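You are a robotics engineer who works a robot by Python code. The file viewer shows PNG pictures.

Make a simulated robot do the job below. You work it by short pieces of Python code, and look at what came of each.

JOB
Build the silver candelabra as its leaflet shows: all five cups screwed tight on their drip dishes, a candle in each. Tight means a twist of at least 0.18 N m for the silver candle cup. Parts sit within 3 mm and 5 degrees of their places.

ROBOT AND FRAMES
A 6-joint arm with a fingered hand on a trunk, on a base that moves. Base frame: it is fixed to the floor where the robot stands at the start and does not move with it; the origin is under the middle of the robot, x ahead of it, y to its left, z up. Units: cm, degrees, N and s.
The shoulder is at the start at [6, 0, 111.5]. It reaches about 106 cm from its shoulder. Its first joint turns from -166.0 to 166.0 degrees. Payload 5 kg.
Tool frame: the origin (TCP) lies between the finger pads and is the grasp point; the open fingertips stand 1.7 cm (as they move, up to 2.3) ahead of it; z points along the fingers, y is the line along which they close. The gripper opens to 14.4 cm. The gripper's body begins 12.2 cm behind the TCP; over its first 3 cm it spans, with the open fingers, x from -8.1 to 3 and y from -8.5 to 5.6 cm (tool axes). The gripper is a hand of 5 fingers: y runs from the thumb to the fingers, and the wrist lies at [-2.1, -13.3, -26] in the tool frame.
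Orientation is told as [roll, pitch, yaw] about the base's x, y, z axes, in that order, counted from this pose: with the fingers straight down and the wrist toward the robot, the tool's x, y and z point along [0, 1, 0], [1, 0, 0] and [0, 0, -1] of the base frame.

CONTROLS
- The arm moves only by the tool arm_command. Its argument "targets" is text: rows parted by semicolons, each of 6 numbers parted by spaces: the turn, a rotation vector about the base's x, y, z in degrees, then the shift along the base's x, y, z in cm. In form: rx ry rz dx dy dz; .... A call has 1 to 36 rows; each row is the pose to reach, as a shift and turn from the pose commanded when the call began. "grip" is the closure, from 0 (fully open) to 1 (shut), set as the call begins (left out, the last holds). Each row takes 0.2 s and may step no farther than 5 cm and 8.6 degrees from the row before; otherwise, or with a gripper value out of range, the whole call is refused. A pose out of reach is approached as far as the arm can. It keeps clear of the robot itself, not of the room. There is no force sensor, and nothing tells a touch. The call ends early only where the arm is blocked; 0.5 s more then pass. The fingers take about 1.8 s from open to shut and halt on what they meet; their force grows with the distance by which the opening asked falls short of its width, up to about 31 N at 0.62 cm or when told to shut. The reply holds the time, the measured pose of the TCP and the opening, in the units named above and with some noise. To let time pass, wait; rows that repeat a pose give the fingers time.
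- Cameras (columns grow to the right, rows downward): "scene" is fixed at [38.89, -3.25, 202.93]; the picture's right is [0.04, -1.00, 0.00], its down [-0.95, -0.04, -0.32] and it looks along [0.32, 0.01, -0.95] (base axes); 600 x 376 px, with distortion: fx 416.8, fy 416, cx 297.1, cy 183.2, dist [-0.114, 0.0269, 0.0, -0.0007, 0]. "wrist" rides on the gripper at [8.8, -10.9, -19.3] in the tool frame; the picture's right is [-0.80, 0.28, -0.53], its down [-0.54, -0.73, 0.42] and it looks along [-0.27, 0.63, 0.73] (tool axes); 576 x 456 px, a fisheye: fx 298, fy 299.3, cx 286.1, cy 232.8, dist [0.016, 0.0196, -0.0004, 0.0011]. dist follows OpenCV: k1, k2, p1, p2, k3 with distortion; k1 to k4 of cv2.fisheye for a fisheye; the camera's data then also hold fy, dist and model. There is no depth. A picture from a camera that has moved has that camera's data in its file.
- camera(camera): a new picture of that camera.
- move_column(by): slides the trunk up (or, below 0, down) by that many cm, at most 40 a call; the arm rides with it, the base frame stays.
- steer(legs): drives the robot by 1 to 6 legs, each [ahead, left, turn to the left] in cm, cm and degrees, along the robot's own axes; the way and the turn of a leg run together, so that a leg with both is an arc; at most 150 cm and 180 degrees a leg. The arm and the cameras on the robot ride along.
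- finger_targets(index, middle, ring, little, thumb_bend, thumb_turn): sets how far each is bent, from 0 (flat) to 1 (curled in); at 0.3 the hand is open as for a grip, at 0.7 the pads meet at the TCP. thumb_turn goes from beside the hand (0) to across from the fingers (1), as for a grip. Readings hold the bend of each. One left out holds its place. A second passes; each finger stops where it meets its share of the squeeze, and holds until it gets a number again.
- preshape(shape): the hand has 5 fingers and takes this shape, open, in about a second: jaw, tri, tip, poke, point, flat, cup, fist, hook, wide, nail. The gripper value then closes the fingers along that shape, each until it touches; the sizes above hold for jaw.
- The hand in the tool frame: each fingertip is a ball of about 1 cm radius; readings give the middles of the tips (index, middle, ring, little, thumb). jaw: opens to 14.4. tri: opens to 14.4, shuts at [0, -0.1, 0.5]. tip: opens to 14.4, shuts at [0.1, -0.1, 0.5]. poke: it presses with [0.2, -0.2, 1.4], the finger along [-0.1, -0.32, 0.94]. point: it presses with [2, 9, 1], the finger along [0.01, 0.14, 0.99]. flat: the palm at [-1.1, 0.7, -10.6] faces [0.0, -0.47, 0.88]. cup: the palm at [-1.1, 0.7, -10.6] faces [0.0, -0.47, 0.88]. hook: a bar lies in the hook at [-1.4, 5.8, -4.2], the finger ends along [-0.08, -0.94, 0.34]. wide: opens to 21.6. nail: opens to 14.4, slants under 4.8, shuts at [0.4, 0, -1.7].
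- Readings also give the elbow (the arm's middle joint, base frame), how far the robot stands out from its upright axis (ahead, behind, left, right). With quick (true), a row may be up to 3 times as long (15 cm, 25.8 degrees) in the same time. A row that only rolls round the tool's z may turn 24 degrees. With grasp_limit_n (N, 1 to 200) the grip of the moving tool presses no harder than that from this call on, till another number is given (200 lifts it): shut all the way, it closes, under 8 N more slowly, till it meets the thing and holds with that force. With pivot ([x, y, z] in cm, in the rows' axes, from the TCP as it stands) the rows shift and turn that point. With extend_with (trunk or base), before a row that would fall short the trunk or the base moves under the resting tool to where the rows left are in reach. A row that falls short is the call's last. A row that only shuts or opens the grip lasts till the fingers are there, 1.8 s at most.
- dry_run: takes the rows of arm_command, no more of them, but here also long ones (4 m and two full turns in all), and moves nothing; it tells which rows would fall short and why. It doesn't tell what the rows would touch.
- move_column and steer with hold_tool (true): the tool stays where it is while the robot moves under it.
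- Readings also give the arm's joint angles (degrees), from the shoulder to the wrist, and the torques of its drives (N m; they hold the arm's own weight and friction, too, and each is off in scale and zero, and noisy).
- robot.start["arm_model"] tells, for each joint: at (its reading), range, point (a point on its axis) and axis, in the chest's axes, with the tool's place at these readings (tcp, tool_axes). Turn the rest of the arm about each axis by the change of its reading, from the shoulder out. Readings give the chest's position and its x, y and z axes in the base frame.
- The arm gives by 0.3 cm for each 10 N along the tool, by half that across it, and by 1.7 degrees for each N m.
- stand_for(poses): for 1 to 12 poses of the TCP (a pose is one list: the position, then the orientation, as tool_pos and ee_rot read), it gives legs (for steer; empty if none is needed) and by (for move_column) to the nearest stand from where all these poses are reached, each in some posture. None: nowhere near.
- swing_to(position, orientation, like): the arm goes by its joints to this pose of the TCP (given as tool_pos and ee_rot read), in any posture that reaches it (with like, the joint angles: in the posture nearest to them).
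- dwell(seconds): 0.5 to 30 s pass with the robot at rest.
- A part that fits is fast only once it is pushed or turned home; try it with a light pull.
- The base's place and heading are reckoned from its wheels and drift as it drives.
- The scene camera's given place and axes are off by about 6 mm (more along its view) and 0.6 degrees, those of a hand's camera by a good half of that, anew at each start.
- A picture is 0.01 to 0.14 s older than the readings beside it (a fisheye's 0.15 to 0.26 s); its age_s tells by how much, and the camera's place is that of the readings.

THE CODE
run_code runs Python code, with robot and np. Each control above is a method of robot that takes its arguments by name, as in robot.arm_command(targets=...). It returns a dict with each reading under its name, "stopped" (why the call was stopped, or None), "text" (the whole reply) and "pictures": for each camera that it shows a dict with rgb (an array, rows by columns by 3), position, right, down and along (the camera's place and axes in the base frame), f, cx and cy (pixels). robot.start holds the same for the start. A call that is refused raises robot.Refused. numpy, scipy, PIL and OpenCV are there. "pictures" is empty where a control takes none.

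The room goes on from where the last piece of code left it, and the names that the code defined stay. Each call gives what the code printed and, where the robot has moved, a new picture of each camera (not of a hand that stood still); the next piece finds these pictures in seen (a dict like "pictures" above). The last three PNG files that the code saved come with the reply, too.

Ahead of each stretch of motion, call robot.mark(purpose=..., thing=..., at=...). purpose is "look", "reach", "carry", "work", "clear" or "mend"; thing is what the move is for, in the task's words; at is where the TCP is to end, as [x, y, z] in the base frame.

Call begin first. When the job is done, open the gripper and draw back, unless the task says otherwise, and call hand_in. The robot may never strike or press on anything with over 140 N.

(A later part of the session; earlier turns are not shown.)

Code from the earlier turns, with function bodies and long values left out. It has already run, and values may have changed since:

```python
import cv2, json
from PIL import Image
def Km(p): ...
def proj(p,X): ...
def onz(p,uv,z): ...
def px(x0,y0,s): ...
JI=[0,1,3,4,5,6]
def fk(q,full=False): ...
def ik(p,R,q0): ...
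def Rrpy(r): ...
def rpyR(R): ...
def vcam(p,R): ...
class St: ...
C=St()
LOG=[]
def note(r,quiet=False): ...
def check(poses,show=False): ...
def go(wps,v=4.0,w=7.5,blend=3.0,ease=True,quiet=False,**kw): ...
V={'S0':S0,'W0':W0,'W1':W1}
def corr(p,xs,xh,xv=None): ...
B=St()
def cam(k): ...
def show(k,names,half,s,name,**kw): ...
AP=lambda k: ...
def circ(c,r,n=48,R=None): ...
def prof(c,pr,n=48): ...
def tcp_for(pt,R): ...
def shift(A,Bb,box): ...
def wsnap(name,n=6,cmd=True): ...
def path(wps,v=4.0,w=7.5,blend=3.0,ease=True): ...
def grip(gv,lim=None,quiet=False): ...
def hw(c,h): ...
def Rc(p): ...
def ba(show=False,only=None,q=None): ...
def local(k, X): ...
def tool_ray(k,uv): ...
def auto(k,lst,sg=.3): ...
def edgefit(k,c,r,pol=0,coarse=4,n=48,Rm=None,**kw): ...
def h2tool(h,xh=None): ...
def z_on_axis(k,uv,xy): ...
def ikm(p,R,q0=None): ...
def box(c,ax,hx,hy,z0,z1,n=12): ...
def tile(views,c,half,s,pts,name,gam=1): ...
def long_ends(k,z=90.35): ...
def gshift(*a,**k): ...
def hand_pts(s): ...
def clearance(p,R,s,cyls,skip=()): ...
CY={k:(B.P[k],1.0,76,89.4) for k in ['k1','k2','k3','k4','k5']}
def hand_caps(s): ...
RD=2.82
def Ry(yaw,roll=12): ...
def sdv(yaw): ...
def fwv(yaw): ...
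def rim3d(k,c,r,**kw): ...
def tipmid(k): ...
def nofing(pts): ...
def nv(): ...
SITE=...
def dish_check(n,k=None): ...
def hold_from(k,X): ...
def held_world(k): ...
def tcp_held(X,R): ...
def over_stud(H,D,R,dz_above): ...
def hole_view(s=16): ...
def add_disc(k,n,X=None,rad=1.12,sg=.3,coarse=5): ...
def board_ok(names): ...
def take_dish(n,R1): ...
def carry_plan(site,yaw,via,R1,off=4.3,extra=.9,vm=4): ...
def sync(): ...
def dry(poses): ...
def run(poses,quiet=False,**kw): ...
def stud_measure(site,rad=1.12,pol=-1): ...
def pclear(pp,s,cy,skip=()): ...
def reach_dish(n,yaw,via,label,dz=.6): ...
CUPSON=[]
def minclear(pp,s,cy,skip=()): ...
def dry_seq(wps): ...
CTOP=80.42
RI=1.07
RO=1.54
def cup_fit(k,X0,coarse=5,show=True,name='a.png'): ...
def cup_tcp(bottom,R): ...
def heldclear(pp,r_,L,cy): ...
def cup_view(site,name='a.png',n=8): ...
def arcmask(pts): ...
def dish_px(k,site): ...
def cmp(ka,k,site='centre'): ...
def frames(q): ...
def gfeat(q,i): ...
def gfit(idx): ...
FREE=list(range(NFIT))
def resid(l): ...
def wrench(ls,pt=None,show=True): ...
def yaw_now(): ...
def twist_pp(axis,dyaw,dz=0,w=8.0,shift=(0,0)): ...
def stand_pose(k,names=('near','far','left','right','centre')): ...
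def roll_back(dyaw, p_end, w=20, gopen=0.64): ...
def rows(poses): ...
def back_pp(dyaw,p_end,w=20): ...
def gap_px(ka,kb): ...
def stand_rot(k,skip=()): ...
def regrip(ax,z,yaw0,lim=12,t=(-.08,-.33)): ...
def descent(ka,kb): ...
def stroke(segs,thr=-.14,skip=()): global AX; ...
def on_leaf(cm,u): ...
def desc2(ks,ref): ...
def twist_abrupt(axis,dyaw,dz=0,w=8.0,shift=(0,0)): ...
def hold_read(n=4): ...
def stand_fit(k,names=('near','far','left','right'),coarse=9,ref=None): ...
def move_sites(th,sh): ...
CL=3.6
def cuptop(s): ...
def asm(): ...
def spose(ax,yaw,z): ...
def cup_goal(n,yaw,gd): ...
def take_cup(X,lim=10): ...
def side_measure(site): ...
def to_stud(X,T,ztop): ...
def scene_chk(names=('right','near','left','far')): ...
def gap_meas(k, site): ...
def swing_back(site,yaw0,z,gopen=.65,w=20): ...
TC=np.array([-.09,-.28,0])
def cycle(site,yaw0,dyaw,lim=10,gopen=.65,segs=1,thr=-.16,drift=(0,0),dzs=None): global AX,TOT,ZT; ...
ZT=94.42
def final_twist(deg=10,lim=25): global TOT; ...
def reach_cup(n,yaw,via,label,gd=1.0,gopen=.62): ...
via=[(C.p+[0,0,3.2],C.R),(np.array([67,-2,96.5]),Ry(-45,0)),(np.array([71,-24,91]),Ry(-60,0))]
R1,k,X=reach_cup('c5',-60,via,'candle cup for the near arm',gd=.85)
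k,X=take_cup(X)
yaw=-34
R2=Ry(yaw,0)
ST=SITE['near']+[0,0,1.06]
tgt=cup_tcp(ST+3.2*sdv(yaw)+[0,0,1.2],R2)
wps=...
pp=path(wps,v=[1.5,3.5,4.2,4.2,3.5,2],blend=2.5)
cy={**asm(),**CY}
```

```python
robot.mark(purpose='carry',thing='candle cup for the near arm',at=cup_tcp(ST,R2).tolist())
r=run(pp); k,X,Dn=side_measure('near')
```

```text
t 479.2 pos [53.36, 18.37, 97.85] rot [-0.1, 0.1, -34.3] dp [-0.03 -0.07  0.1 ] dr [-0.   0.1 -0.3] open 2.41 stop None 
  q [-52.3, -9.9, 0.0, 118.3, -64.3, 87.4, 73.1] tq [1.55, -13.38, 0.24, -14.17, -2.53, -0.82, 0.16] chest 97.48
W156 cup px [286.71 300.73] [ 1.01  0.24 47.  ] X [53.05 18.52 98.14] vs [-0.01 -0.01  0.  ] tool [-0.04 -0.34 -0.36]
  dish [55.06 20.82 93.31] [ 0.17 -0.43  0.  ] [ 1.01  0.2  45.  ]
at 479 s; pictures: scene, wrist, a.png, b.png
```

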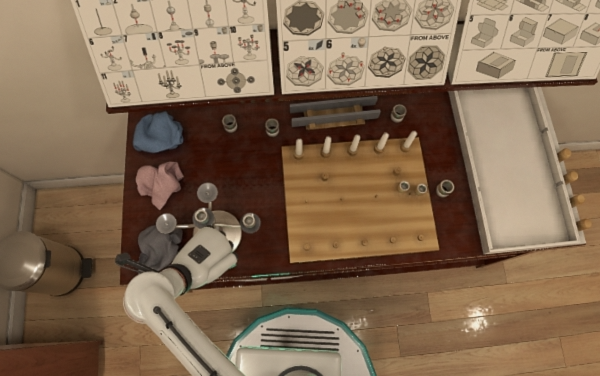

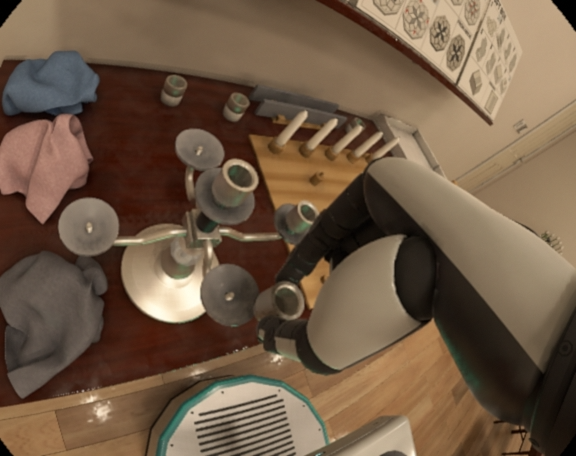

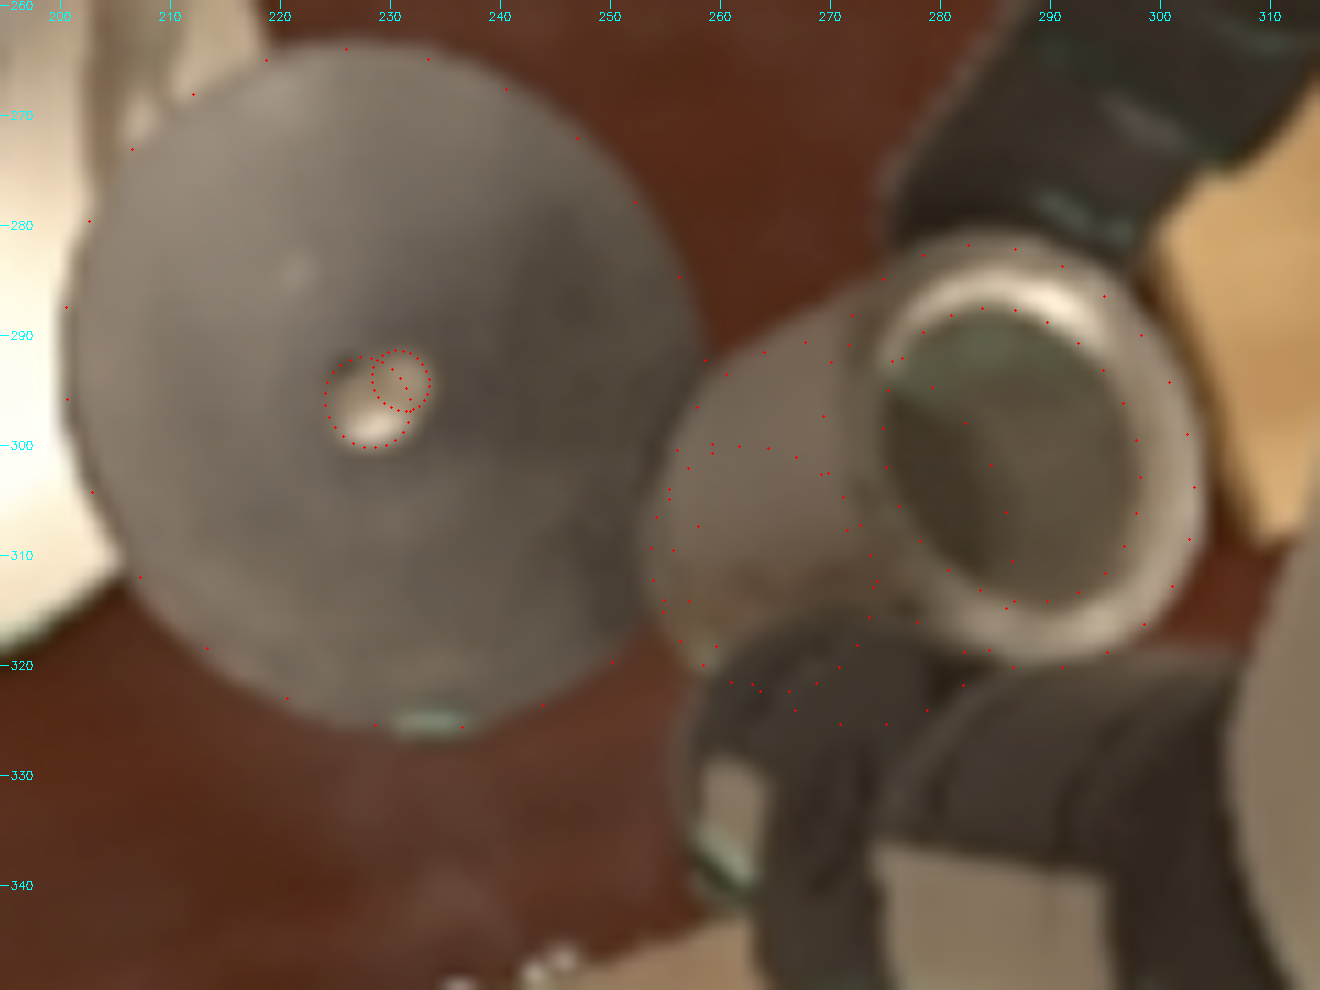

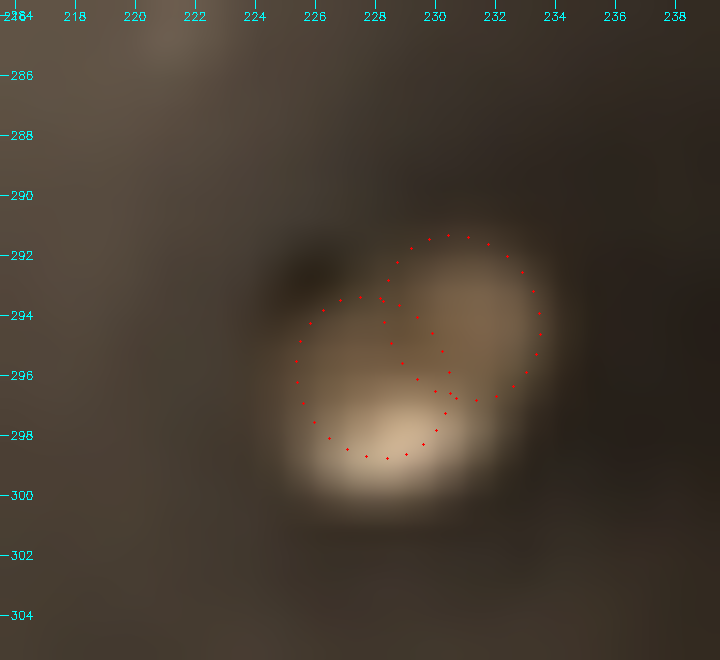

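```python
def tilt_view(ks):
    ims=[]
    for kk in ks:
        c_=cam(kk); X0=held_world(kk); u=edgefit(kk,X0,RI,1,coarse=5)[0]; Xk=onz(c_,u,X0[2])
        g_=V[kk]['rgbf']; s=11; x0=u[0]-40; y0=u[1]-24
        M=np.array([[s,0,-x0*s],[0,s,-y0*s]]); im=cv2.warpAffine(np.clip(g_,0,255).astype(np.float32),M,(440,600),flags=cv2.INTER_CUBIC)
        im=(np.clip(im/255*1.3,0,1)**.7*255).astype(np.uint8).copy()
        for q_ in proj(c_,prof(Xk,[(RO,0),(1.5,-2.4),(1.0,-3.7)],36)): cv2.circle(im,(int((q_[0]-x0)*s),int((q_[1]-y0)*s)),1,(255,0,0),-1)
        ims.append(im)
    Image.fromarray(np.hstack(ims)).save('a.png')
tilt_view(['W153','W155','W156'])
cm=cam(k)
for z in (93.31,93.5): print(onz(cm,np.array([231.2,294.6]),z))
```

```text
[55.00644045 20.80442773 93.31      ]
[54.96171517 20.89274718 93.5       ]
at 479 s; pictures: a.png
```

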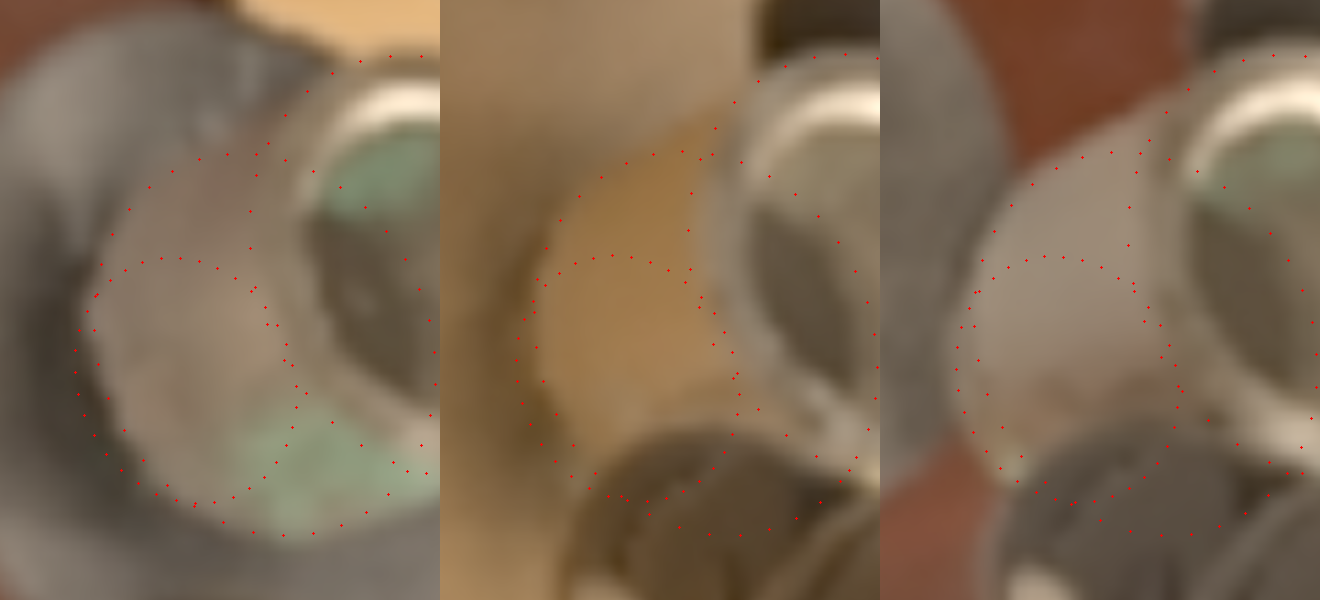

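```python
def find_contact(step=.2,nmax=4,thr=-1.8):
    w=wrench(LOG[-1:],show=False); n=0
    while w[2]>thr and n<nmax:
        run([(C.p+[0,0,-step*.7],C.R),(C.p+[0,0,-step],C.R),(C.p+[0,0,-step],C.R)],quiet=True); w=wrench(LOG[-1:]); n+=1; print('   z',C.p[2].round(2),LOG[-1]['tool_pos'])
    return w
T=np.array([55.0,20.85,93.4]); GM,SD=gfit(FREE)
w=to_stud(X,T,cuptop('near')[2]+.65); w=find_contact(nmax=2); k,X=cup_view('near')
AX=X.copy(); gap_meas(k,'near')
```

```text
t 481.2 pos [55.44, 20.68, 96.89] rot [0.1, -0.1, -34.2] dp [ 0.1  -0.1   0.45] dr [ 0.  -0.1 -0.2] open 2.44 stop None 
  q [-52.2, -4.6, 0.0, 114.4, -64.0, 85.7, 74.7] tq [0.26, -11.35, 0.66, -10.34, -1.09, -0.18, -0.05] chest 97.49
  on cup: F [-1.3  0.9 -9. ] Mz -0.023 +- 0.059 resid [-0.64  4.04  3.81  1.49  0.43 -0.13]
W157 cup px [287.48 300.3 ] [ 1.01  0.27 46.  ] X [55.1  20.83 97.1 ] vs [ 0.03 -0.08  0.  ] tool [-0.09 -0.27 -0.36]
   shift px in hand [ 0.77 -0.43]
   W157 cup over dish 4.29 (miss 1.1 px, dish fit 1.03 0.24 35) cup px [287.5 300.3] tool [-0.02 -0.36]
at 481 s; pictures: scene, wrist, a.png
```

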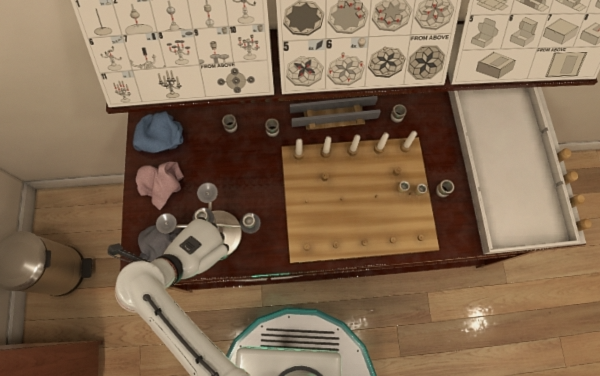

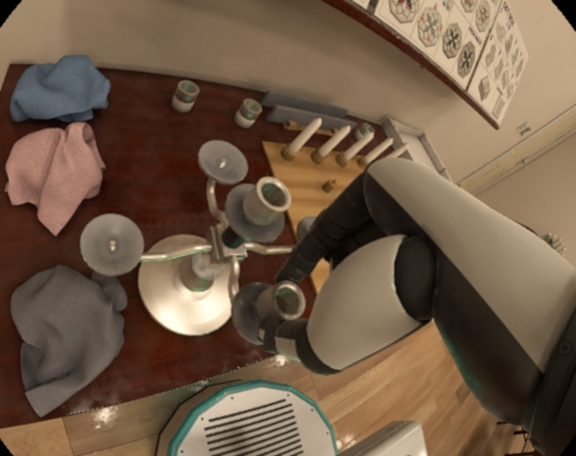

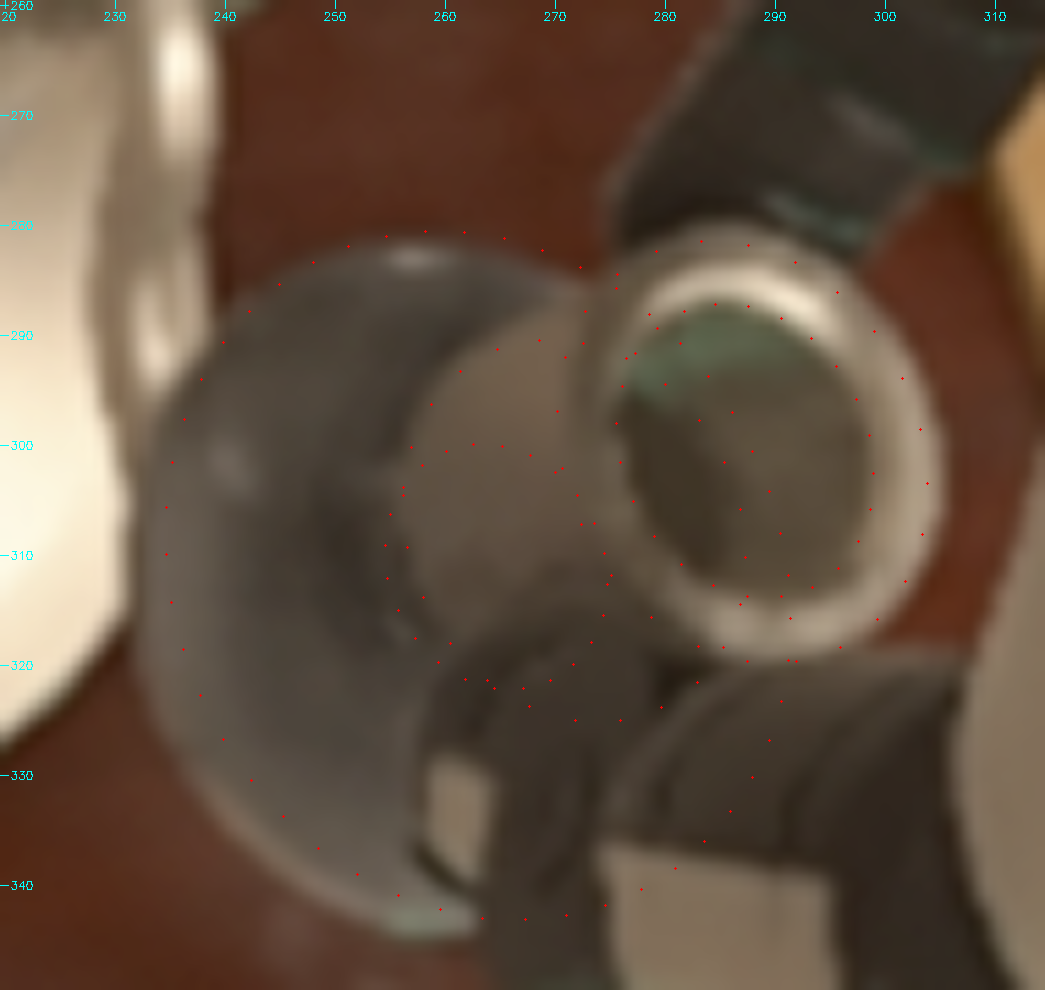

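```python
def dish_under(k,site,hs,zt=None,mask=None):
    cm=cam(k); X0=held_world(k); f=edgefit(k,X0,RI,1,coarse=4); X=onz(cm,f[0],X0[2] if zt is None else V[k]['tp'][2]+zt)
    out=[]
    for h in hs:
        c=np.r_[X[:2],X[2]-h]; d=edgefit(k,c,RD,0,coarse=5,n=96,mask=mask or (lambda p:((p[:,0]<272)&~((p[:,0]>256)&(p[:,1]>320))).astype(float)))
        Dn=onz(cm,d[0],c[2]); e=Dn-X; out.append(e); print('  h',h,'dish-cup world',e[:2].round(2),'tool',(V[k]['tR'].T@e)[:2].round(2),'px',d[0].round(1),np.round(d[1:],2))
    return out
o=dish_under(k,'near',(3.7,3.85,4.0))
for kk,s,h in (('W84','centre',3.3),('W82','centre',3.8),('W137','right',3.3),('W143','right',3.25),('W153','right',2.95),('W133','centre',2.95)):
    print(kk); 
    cm_=cam(kk); X0=V[kk]['tp']+V[kk]['tR']@np.array([-.15,-.3,-.52]); f=edgefit(kk,X0,RI,1,coarse=4); X_=onz(cm_,f[0],X0[2]); c=X_-[0,0,h]
    d=edgefit(kk,c,RD,0,coarse=5,n=96,mask=lambda p:((p[:,0]<272)&~((p[:,0]>256)&(p[:,1]>320))).astype(float)); print('   tool',(V[kk]['tR'].T@(onz(cm_,d[0],c[2])-X_))[:2].round(2),np.round(d[1:],2))
```

```text
h 3.7 dish-cup world [-0.14  0.44] tool [ 0.28 -0.37] px [260.7 313. ] [ 1.01  0.23 44.  ]
  h 3.85 dish-cup world [-0.12  0.35] tool [ 0.22 -0.3 ] px [260.7 313. ] [ 1.02  0.23 44.  ]
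  h 4.0 dish-cup world [-0.1   0.26] tool [ 0.16 -0.24] px [260.8 313. ] [ 1.02  0.23 44.  ]
W84
   tool [-0.04 -0.06] [ 1.02  0.23 41.  ]
W82
   tool [-0.1  -0.01] [ 1.02  0.2  43.  ]
W137
   tool [-0.   -0.19] [ 1.02  0.25 43.  ]
W143
   tool [ 0.11 -0.12] [ 1.02  0.23 40.  ]
W153
   tool [-0.11 -0.02] [ 1.03  0.26 33.  ]
W133
   tool [ 0.28 -0.14] [ 0.96  0.23 34.  ]
at 481 s; pictures: none, as the robot has not moved
```

```python
robot.mark(purpose='mend',thing='candle cup for the near arm',at=(C.p+[0,.26,0]).tolist())
r=go([(C.p+[0,0,.62],C.R),(C.p+[-.02,.26,.62],C.R)],v=.5,blend=0); wrench(LOG[-1:]); k,X=cup_view('near'); o=dish_under(k,'near',(3.85,4.0))
```

```text
t 482.4 pos [55.2, 21.01, 97.2] rot [-0.1, -0.1, -34.2] dp [-0.12 -0.03  0.14] dr [-0.1 -0.  -0.2] open 2.16 stop None 
  q [-52.6, -4.6, 0.0, 113.9, -64.2, 86.6, 74.3] tq [1.34, -16.03, 0.04, -14.41, -2.53, -0.76, 0.04] chest 97.48
  on cup: F [-0.   0.2  0.5] Mz 0.062 +- 0.059 resid [ 0.44 -0.62 -0.24  0.06 -0.14 -0.04]
W158 cup px [286.03 299.95] [ 1.01  0.24 38.  ] X [54.98 21.2  97.48] vs [0.07 0.05 0.  ] tool [ 0.04 -0.31 -0.36]
   shift px in hand [-0.68 -0.77]
  h 3.85 dish-cup world [0.04 0.05] tool [0.08 0.  ] px [261.8 310.5] [ 1.01  0.27 47.  ]
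  h 4.0 dish-cup world [ 0.06 -0.04] tool [0.01 0.07] px [261.9 310.5] [ 1.01  0.26 46.  ]
at 482 s; pictures: scene, wrist, a.png
```

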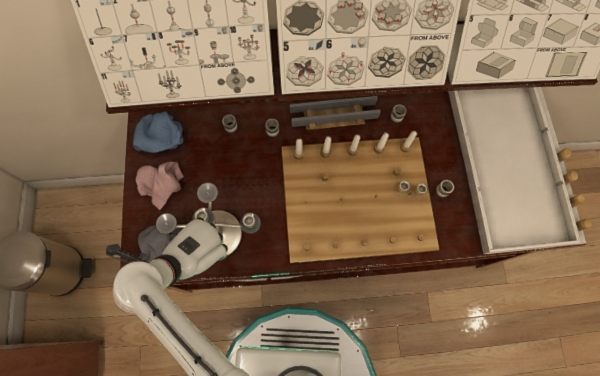

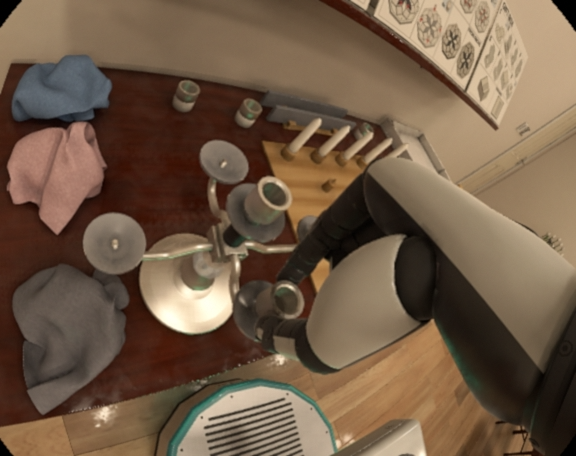

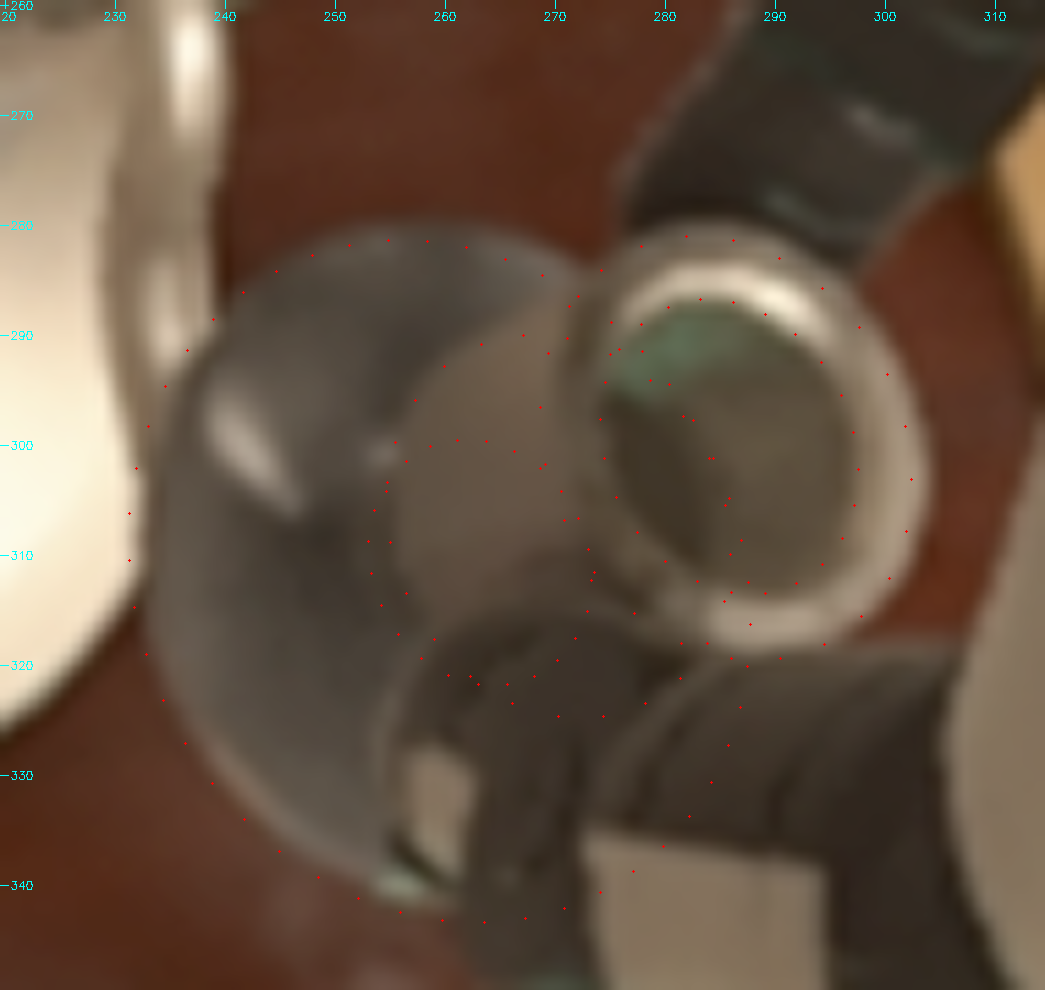

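```python
hold_from(k,X)
r=go([(C.p+[0,0,-.42],C.R)],v=.3); wrench(LOG[-1:]); w=find_contact(nmax=3); k,X=cup_view('near'); o=dish_under(k,'near',(3.3,3.85))
```

```text
t 484.1 pos [55.26, 20.95, 96.56] rot [-0.2, -0.2, -34.3] dp [-0.06 -0.09 -0.08] dr [-0.3 -0.1 -0.3] open 2.34 stop None 
  q [-52.6, -4.2, 0.0, 114.3, -64.1, 86.0, 75.0] tq [1.0, -17.54, 0.28, -15.3, -3.21, -0.57, 0.09] chest 97.48
  on cup: F [-0.2 -1.   4.3] Mz 0.012 +- 0.059 resid [ 0.1  -2.03 -1.21 -0.63  0.01  0.01]
  on cup: F [-0.7 -0.2 -1.5] Mz -0.034 +- 0.059 resid [ 0.16  1.19  0.31  0.36  0.26 -0.07]
   z 96.44 [55.28, 20.99, 96.53]
  on cup: F [-2.   0.5 -4.5] Mz 0.064 +- 0.059 resid [-0.61  1.94  2.13  1.05  0.32 -0.19]
   z 96.24 [55.33, 21.15, 96.33]
W159 cup px [287.46 300.76] [ 1.    0.24 46.  ] X [54.97 21.17 96.68] vs [-0.08 -0.12  0.  ] tool [-0.1  -0.31 -0.36]
   shift px in hand [1.43 0.81]
  h 3.3 dish-cup world [0.08 0.13] tool [ 0.15 -0.02] px [265.4 309.6] [ 1.01  0.26 35.  ]
  h 3.85 dish-cup world [ 0.19 -0.18] tool [-0.05  0.25] px [265.2 309.4] [ 1.02  0.28 34.  ]
at 486 s; pictures: scene, wrist, a.png
```

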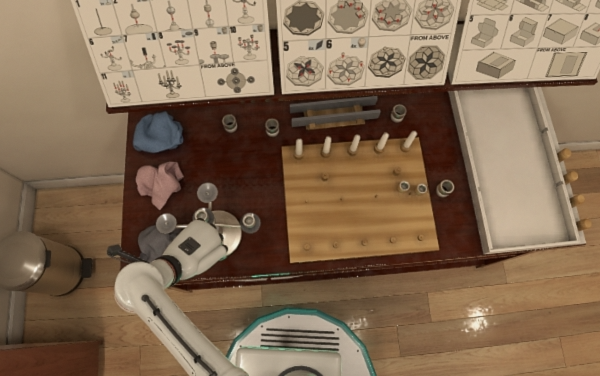

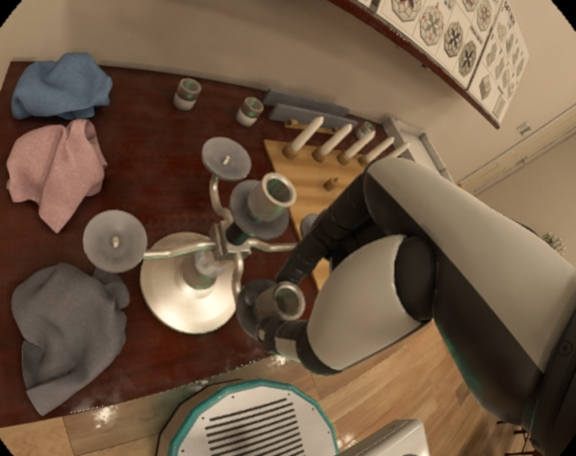

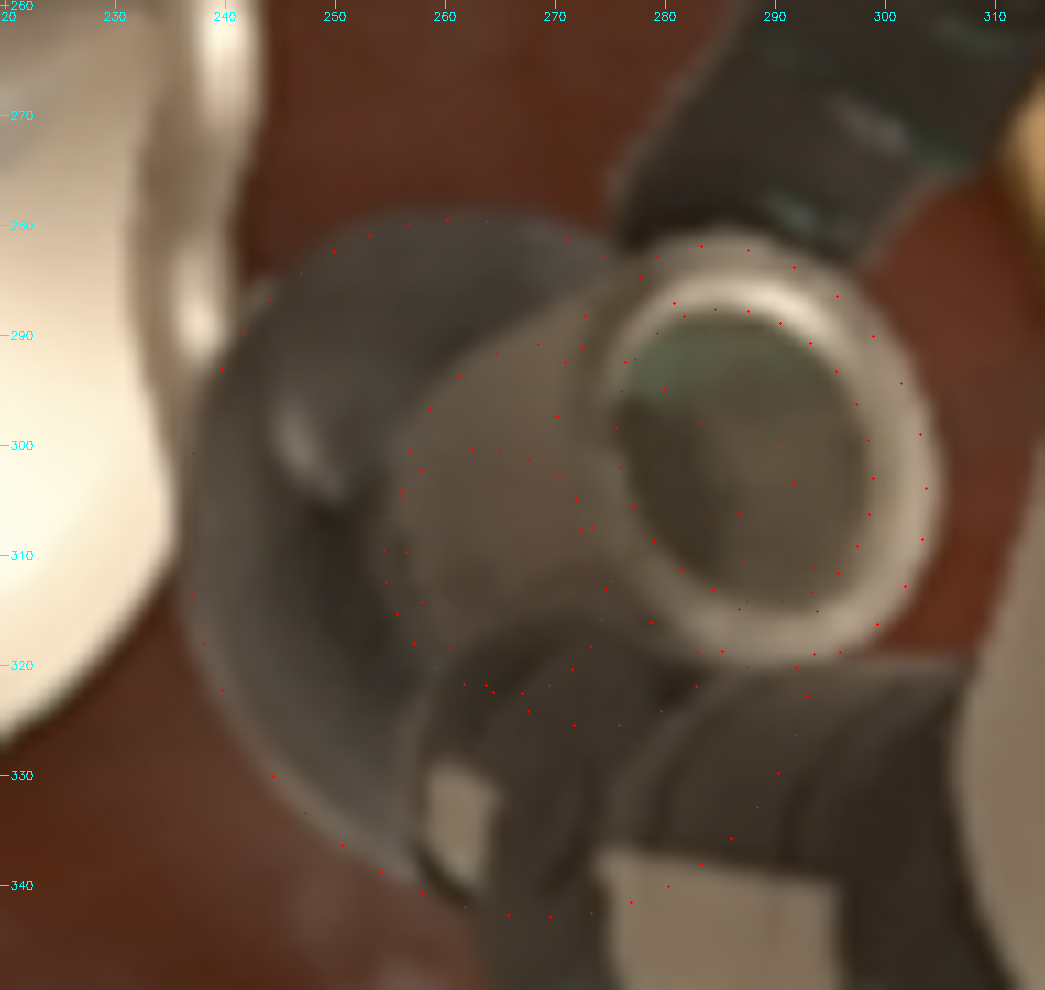

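```python
SITE['near']=np.array([55.0,21.15,92.4]); SITE['right']=np.array([63.7,10.32,90.25])
AX=C.p+C.R@np.array([-.05,-.31,0]); print(AX)
robot.mark(purpose='work',thing='candle cup on the near arm',at=C.p.tolist())
TOT=110; r=run(twist_pp(AX,-110,.17,w=8.5,shift=(.05,0))); w=wrench(LOG[-1:]); k,X=cup_view('near'); gap_meas(k,'near')
cy={k_:v for k_,v in asm().items() if 'near' not in k_}
print(clearance(C.p,C.R,2.35,cy),clearance(C.p,C.R,3.2,cy),clearance(*spose(AX,-34,C.p[2]),3.2,cy))
```

```text
[55.03375653 21.16749092 96.23662482]
t 489.4 pos [54.92, 20.8, 96.48] rot [0.1, -0.3, -144.4] dp [ 0.06 -0.14  0.07] dr [-0.3  0.2 -0.4] open 2.25 stop None 
  q [-38.0, 24.3, 0.0, 79.0, -60.9, 150.8, 120.2] tq [0.77, -24.12, 0.38, -11.37, -0.03, 1.03, 0.03] chest 97.52
  on cup: F [-0.4  0.1 -2.9] Mz -0.016 +- 0.076 resid [-0.12  1.55  0.7   0.1  -0.01 -0.05]
W160 cup px [288.02 300.68] [ 1.01  0.25 48.  ] X [55.03 21.2  96.8 ] vs [-0.13  0.13  0.  ] tool [-0.15 -0.28 -0.36]
   shift px in hand [1.99 0.73]
   W160 cup over dish 3.38 (miss 1.9 px, dish fit 1.06 0.19 38) cup px [288.  300.7] tool [-0.07 -0.37]
(np.float64(0.96), 'd_centre', 10) (np.float64(0.55), 'd_centre', 10) (np.float64(0.94), 'd_centre', 0)
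at 489 s; pictures: scene, wrist, a.png
```

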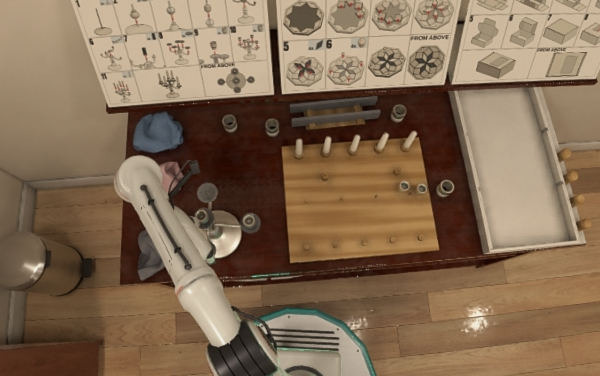

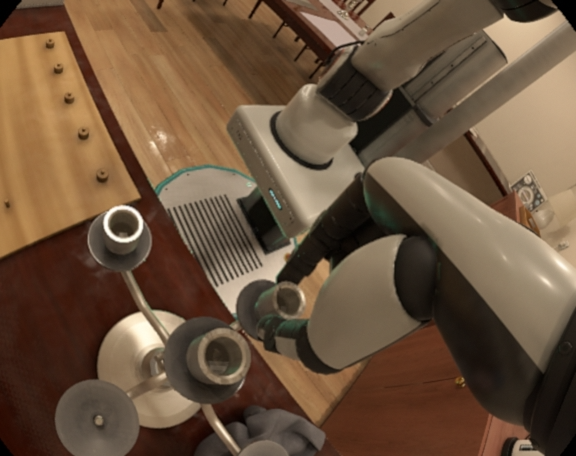

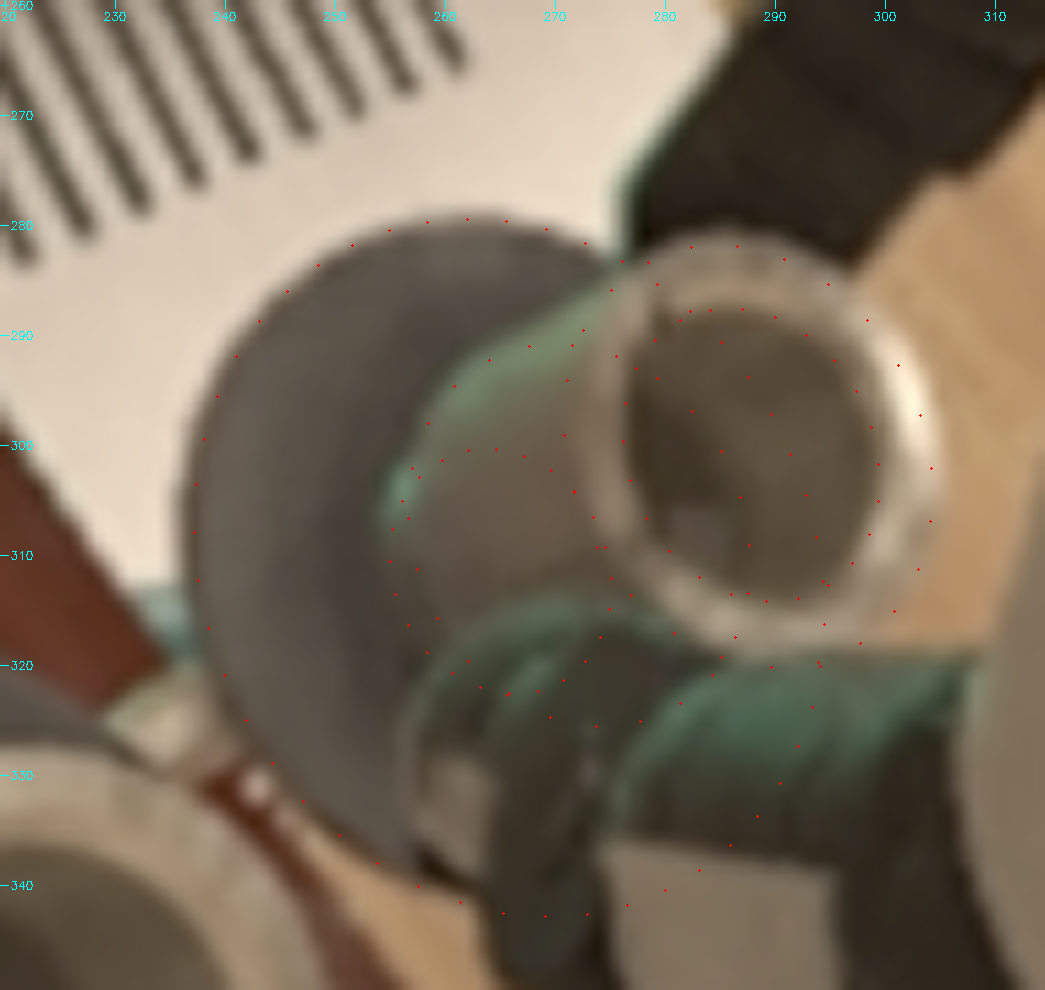

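```python
GZ=.37
def gap_meas(k,site):
    cm=cam(k); X0=np.r_[AX[:2],V[k]['tp'][2]+GZ]; f=edgefit(k,X0,RI,1,coarse=4)
    Xc=onz(cm,f[0],X0[2]); c=Xc-[0,0,3.15]
    d=edgefit(k,c,RD,0,coarse=3,n=96,mask=lambda p:(((p[:,0]<268)&(p[:,1]<336))|((p[:,1]>322)&(p[:,0]>282)&(p[:,1]<333))).astype(float))
    Dn=onz(cm,d[0],c[2]); zs=np.arange(c[2]+2,c[2]+4.5,.005); P=proj(cm,np.c_[np.tile(Dn[:2],(len(zs),1)),zs]); e=np.linalg.norm(P-f[0],axis=1); i=e.argmin()
    t=V[k]['tR'].T@(Xc-V[k]['tp'])
    print('  ',k,'cup over dish %.2f (miss %.1f, %.2f) cup px'%(zs[i]-c[2],e[i],d[2]),f[0].round(1),'tool',t[:2].round(2))
    return zs[i]-c[2],t,f
def cycle(site,yaw0,dyaw,lim=10,gopen=.65,segs=1,thr=-.19,drift=(0,0),wb=20):
    global AX,TOT,ZT
    k,h,t,f=swing_back(site,yaw0,ZT-GZ,gopen,wb)
    e=(t-TC)[:2]
    if np.linalg.norm(e)>.45: raise RuntimeError('cup off')
    d=C.R@np.r_[e,0]
    if abs(e[0])>.12 or abs(e[1])>.2: AX=AX+d*.8; run([(C.p+d*.8,C.R)],quiet=True); a=AX.copy(); print('   recentred',d[:2].round(2))
    else: a=AX+d*.5; AX=AX+d*.5
    r=grip(1.0,lim,quiet=True); hit=False
    for i in range(segs):
        dz=-.08*dyaw/segs/360; sh=np.array(drift)/segs
        r=run(twist_pp(a,-dyaw/segs,dz,w=8.5,shift=sh),quiet=True); a=a+np.r_[sh,0]; TOT+=dyaw/segs; ZT+=dz; w=wrench(LOG[-1:])
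        if w[5]<thr: hit=True; break
    C.ax=a
    print('TOT',round(TOT),'t',r['time'])
    return h,w,hit
ZT=96.86; AX=np.array([55.05,21.17,0])
for i in range(3):
    h,w,hit=cycle('near',-33,110,gopen=.7,drift=(.03,0),wb=16,thr=-.25)
    if hit or np.hypot(*w[:2])>5: break
```

```text
W161 cup over dish 3.42 (miss 0.8, 0.24) cup px [287.5 301.3] tool [-0.12 -0.35]
  on cup: F [ 1.  -0.1  0.4] Mz 0.048 +- 0.076 resid [ 0.   -0.11 -0.36 -0.28 -0.25  0.01]
TOT 220 t 498.5
   W162 cup over dish 3.28 (miss 0.4, 0.27) cup px [287.4 300. ] tool [-0.07 -0.25]
  on cup: F [-0.3  0.1 -2.5] Mz -0.052 +- 0.076 resid [ 0.12  1.77  0.22  0.06  0.07 -0.05]
TOT 330 t 507.2
   W163 cup over dish 3.01 (miss 2.3, 0.27) cup px [288.2 299.5] tool [-0.12 -0.18]
  on cup: F [3.3 1.6 0.1] Mz -0.014 +- 0.076 resid [ 0.63  0.07 -1.37 -0.22 -0.55 -0.05]
TOT 440 t 516.1
at 516 s; pictures: scene, wrist
```

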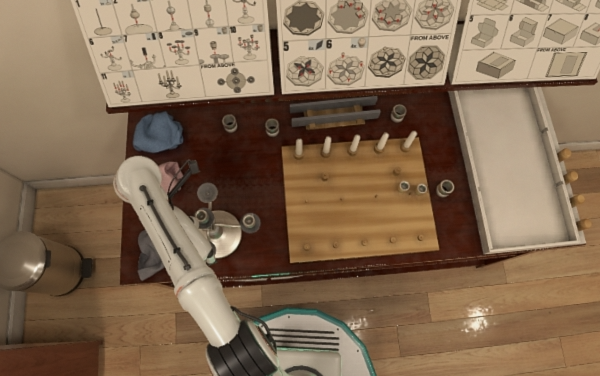

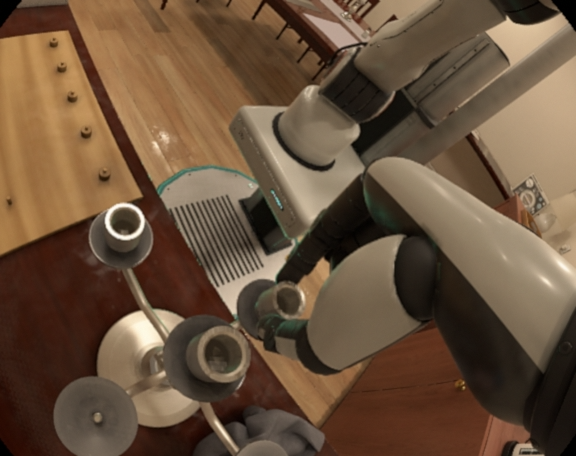

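```python
AX=np.array([55.06,21.16,0]); print(AX)
for i in range(8):
    AX0=AX.copy()
    h,w,hit=cycle('near',-33,110,gopen=.7,drift=(.02,0),wb=16,thr=-.25)
    AX=AX0+(AX-AX0)*.5
    if hit or np.hypot(*w[:2])>5: break
print(AX); k,X=cup_view('near')
```

```text
[55.06 21.16  0.  ]
   W164 cup over dish 3.23 (miss 0.5, 0.30) cup px [287.5 301.4] tool [-0.12 -0.36]
  on cup: F [-0.3  0.3  0.1] Mz 0.025 +- 0.075 resid [-0.68  0.22 -0.22  0.02  0.09 -0.02]
TOT 550 t 525.0
   W165 cup over dish 3.16 (miss 0.6, 0.30) cup px [286.7 300.6] tool [-0.03 -0.34]
  on cup: F [ 1.8 -0.8 -0.4] Mz 0.095 +- 0.076 resid [ 0.81  0.41 -0.37 -0.55 -0.53 -0.02]
TOT 660 t 534.1
   W166 cup over dish 3.22 (miss 0.6, 0.26) cup px [286.8 300.1] tool [-0.03 -0.3 ]
  on cup: F [0.4 0.9 0.8] Mz -0.003 +- 0.076 resid [ 0.05 -0.61 -0.36  0.19  0.   -0.05]
TOT 770 t 543.4
   W167 cup over dish 3.14 (miss 0.8, 0.27) cup px [287.3 300.9] tool [-0.09 -0.33]
  on cup: F [-0.6  0.6  0.1] Mz -0.047 +- 0.075 resid [-1.2   0.25 -0.17  0.1   0.23  0.05]
TOT 880 t 552.2
   W168 cup over dish 3.15 (miss 0.6, 0.26) cup px [287.3 300. ] tool [-0.07 -0.26]
  on cup: F [-0.1  2.6  0. ] Mz -0.163 +- 0.075 resid [-0.76 -0.18 -0.39  0.67  0.33 -0.02]
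TOT 990 t 560.7
   W169 cup over dish 3.11 (miss 1.0, 0.28) cup px [288.2 300.6] tool [-0.15 -0.27]
  on cup: F [ 0.8 -1.9  0.2] Mz -0.055 +- 0.075 resid [ 1.7  -0.34  0.27 -0.45 -0.27  0.12]
TOT 1100 t 569.5
   W170 cup over dish 3.05 (miss 0.2, 0.24) cup px [285.7 300.4] tool [ 0.05 -0.36]
   recentred [0.01 0.17]
  on cup: F [ 1.5  3.9 -2.2] Mz -0.019 +- 0.076 resid [-0.91  1.15 -0.76  0.64 -0.11 -0.23]
TOT 1210 t 579.1
   W171 cup over dish 3.05 (miss 0.8, 0.27) cup px [287.7 299.3] tool [-0.08 -0.19]
  on cup: F [0.6 4.3 0.1] Mz -0.174 +- 0.076 resid [-0.88 -0.72 -0.6   1.04  0.27 -0.1 ]
TOT 1320 t 587.8
[55.05437316 21.25043943  0.        ]
W172 cup px [287.51 299.94] [ 1.    0.22 48.  ] X [55.13 21.24 96.57] vs [-0.13  0.06  0.  ] tool [-0.08 -0.24 -0.36]
   shift px in hand [ 1.48 -0.01]
at 588 s; pictures: scene, wrist, a.png
```

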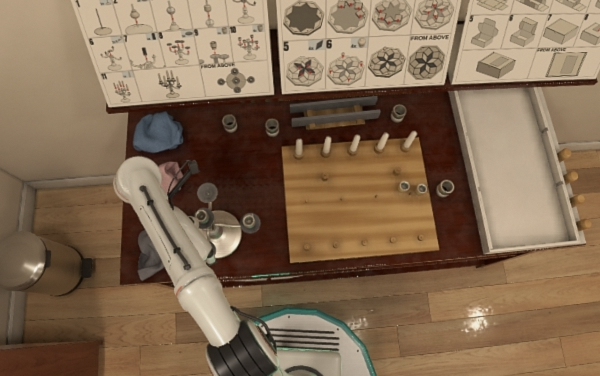

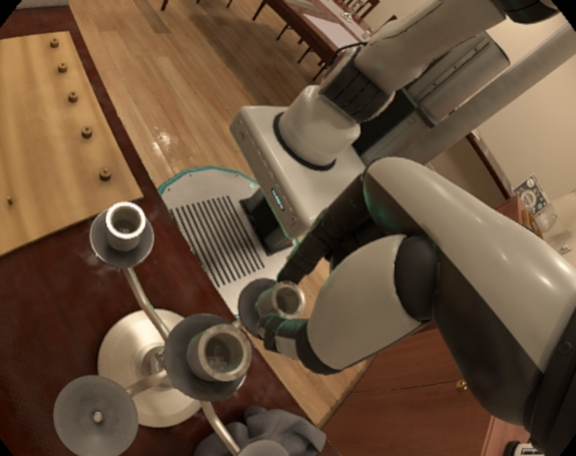

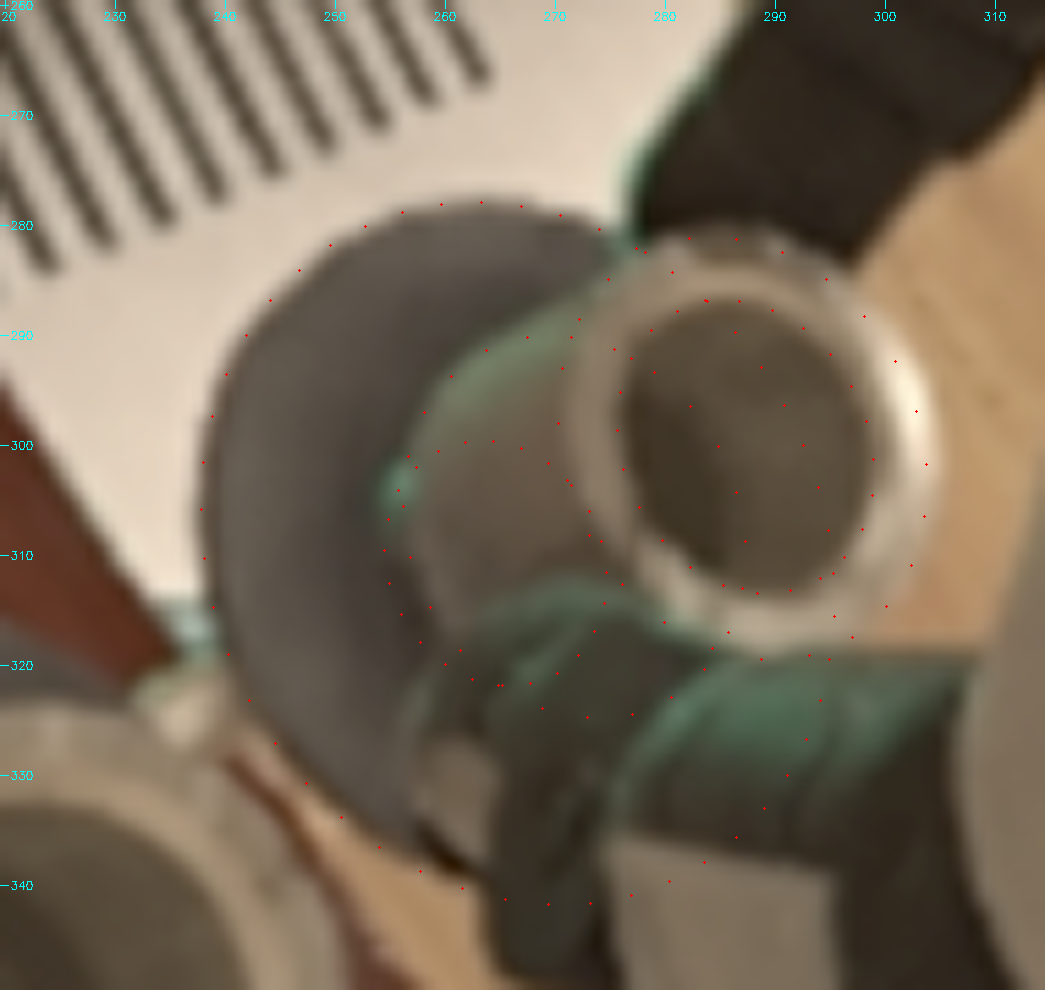

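```python
AX=np.array([55.06,21.19,0])
for i in range(3):
    AX0=AX.copy()
    h,w,hit=cycle('near',-33,110,lim=18,gopen=.7,segs=2,drift=(.0,-.03),wb=16,thr=-.17)
    AX=AX0+(AX-AX0)*.5
    if hit or np.hypot(*w[:2])>5: break
if hit: w=hold_read(2)
k,X=cup_view('near'); print(LOG[-1]['fingertips'][0],LOG[-1]['fingertips'][4],yaw_now())
```

```text
W173 cup over dish 3.02 (miss 0.1, 0.31) cup px [286.8 302.3] tool [-0.09 -0.46]
  on cup: F [-0.7 -4.   0.6] Mz -0.106 +- 0.061 resid [ 1.47 -0.05  0.93 -0.52  0.45  0.1 ]
  on cup: F [-0.2  1.  -3.9] Mz -0.240 +- 0.076 resid [0.08 1.56 1.03 0.46 0.11 0.06]
TOT 1430 t 597.7
[-0.24, 0.08, -0.05]
  on cup: F [-1.3  0.1 -2.9] Mz -0.077 +- 0.049 resid [-0.23  1.3   1.19  0.37  0.22 -0.02]
W174 cup px [285.84 301.09] [ 1.02  0.25 48.  ] X [55.17 21.18 96.6 ] vs [0.07 0.07 0.  ] tool [ 0.02 -0.41 -0.36]
   shift px in hand [-0.19  1.14]
[0.02, 1.94, 0.52] [-0.07, -2.58, 0.44] -143.0
at 599 s; pictures: scene, wrist, a.png
```

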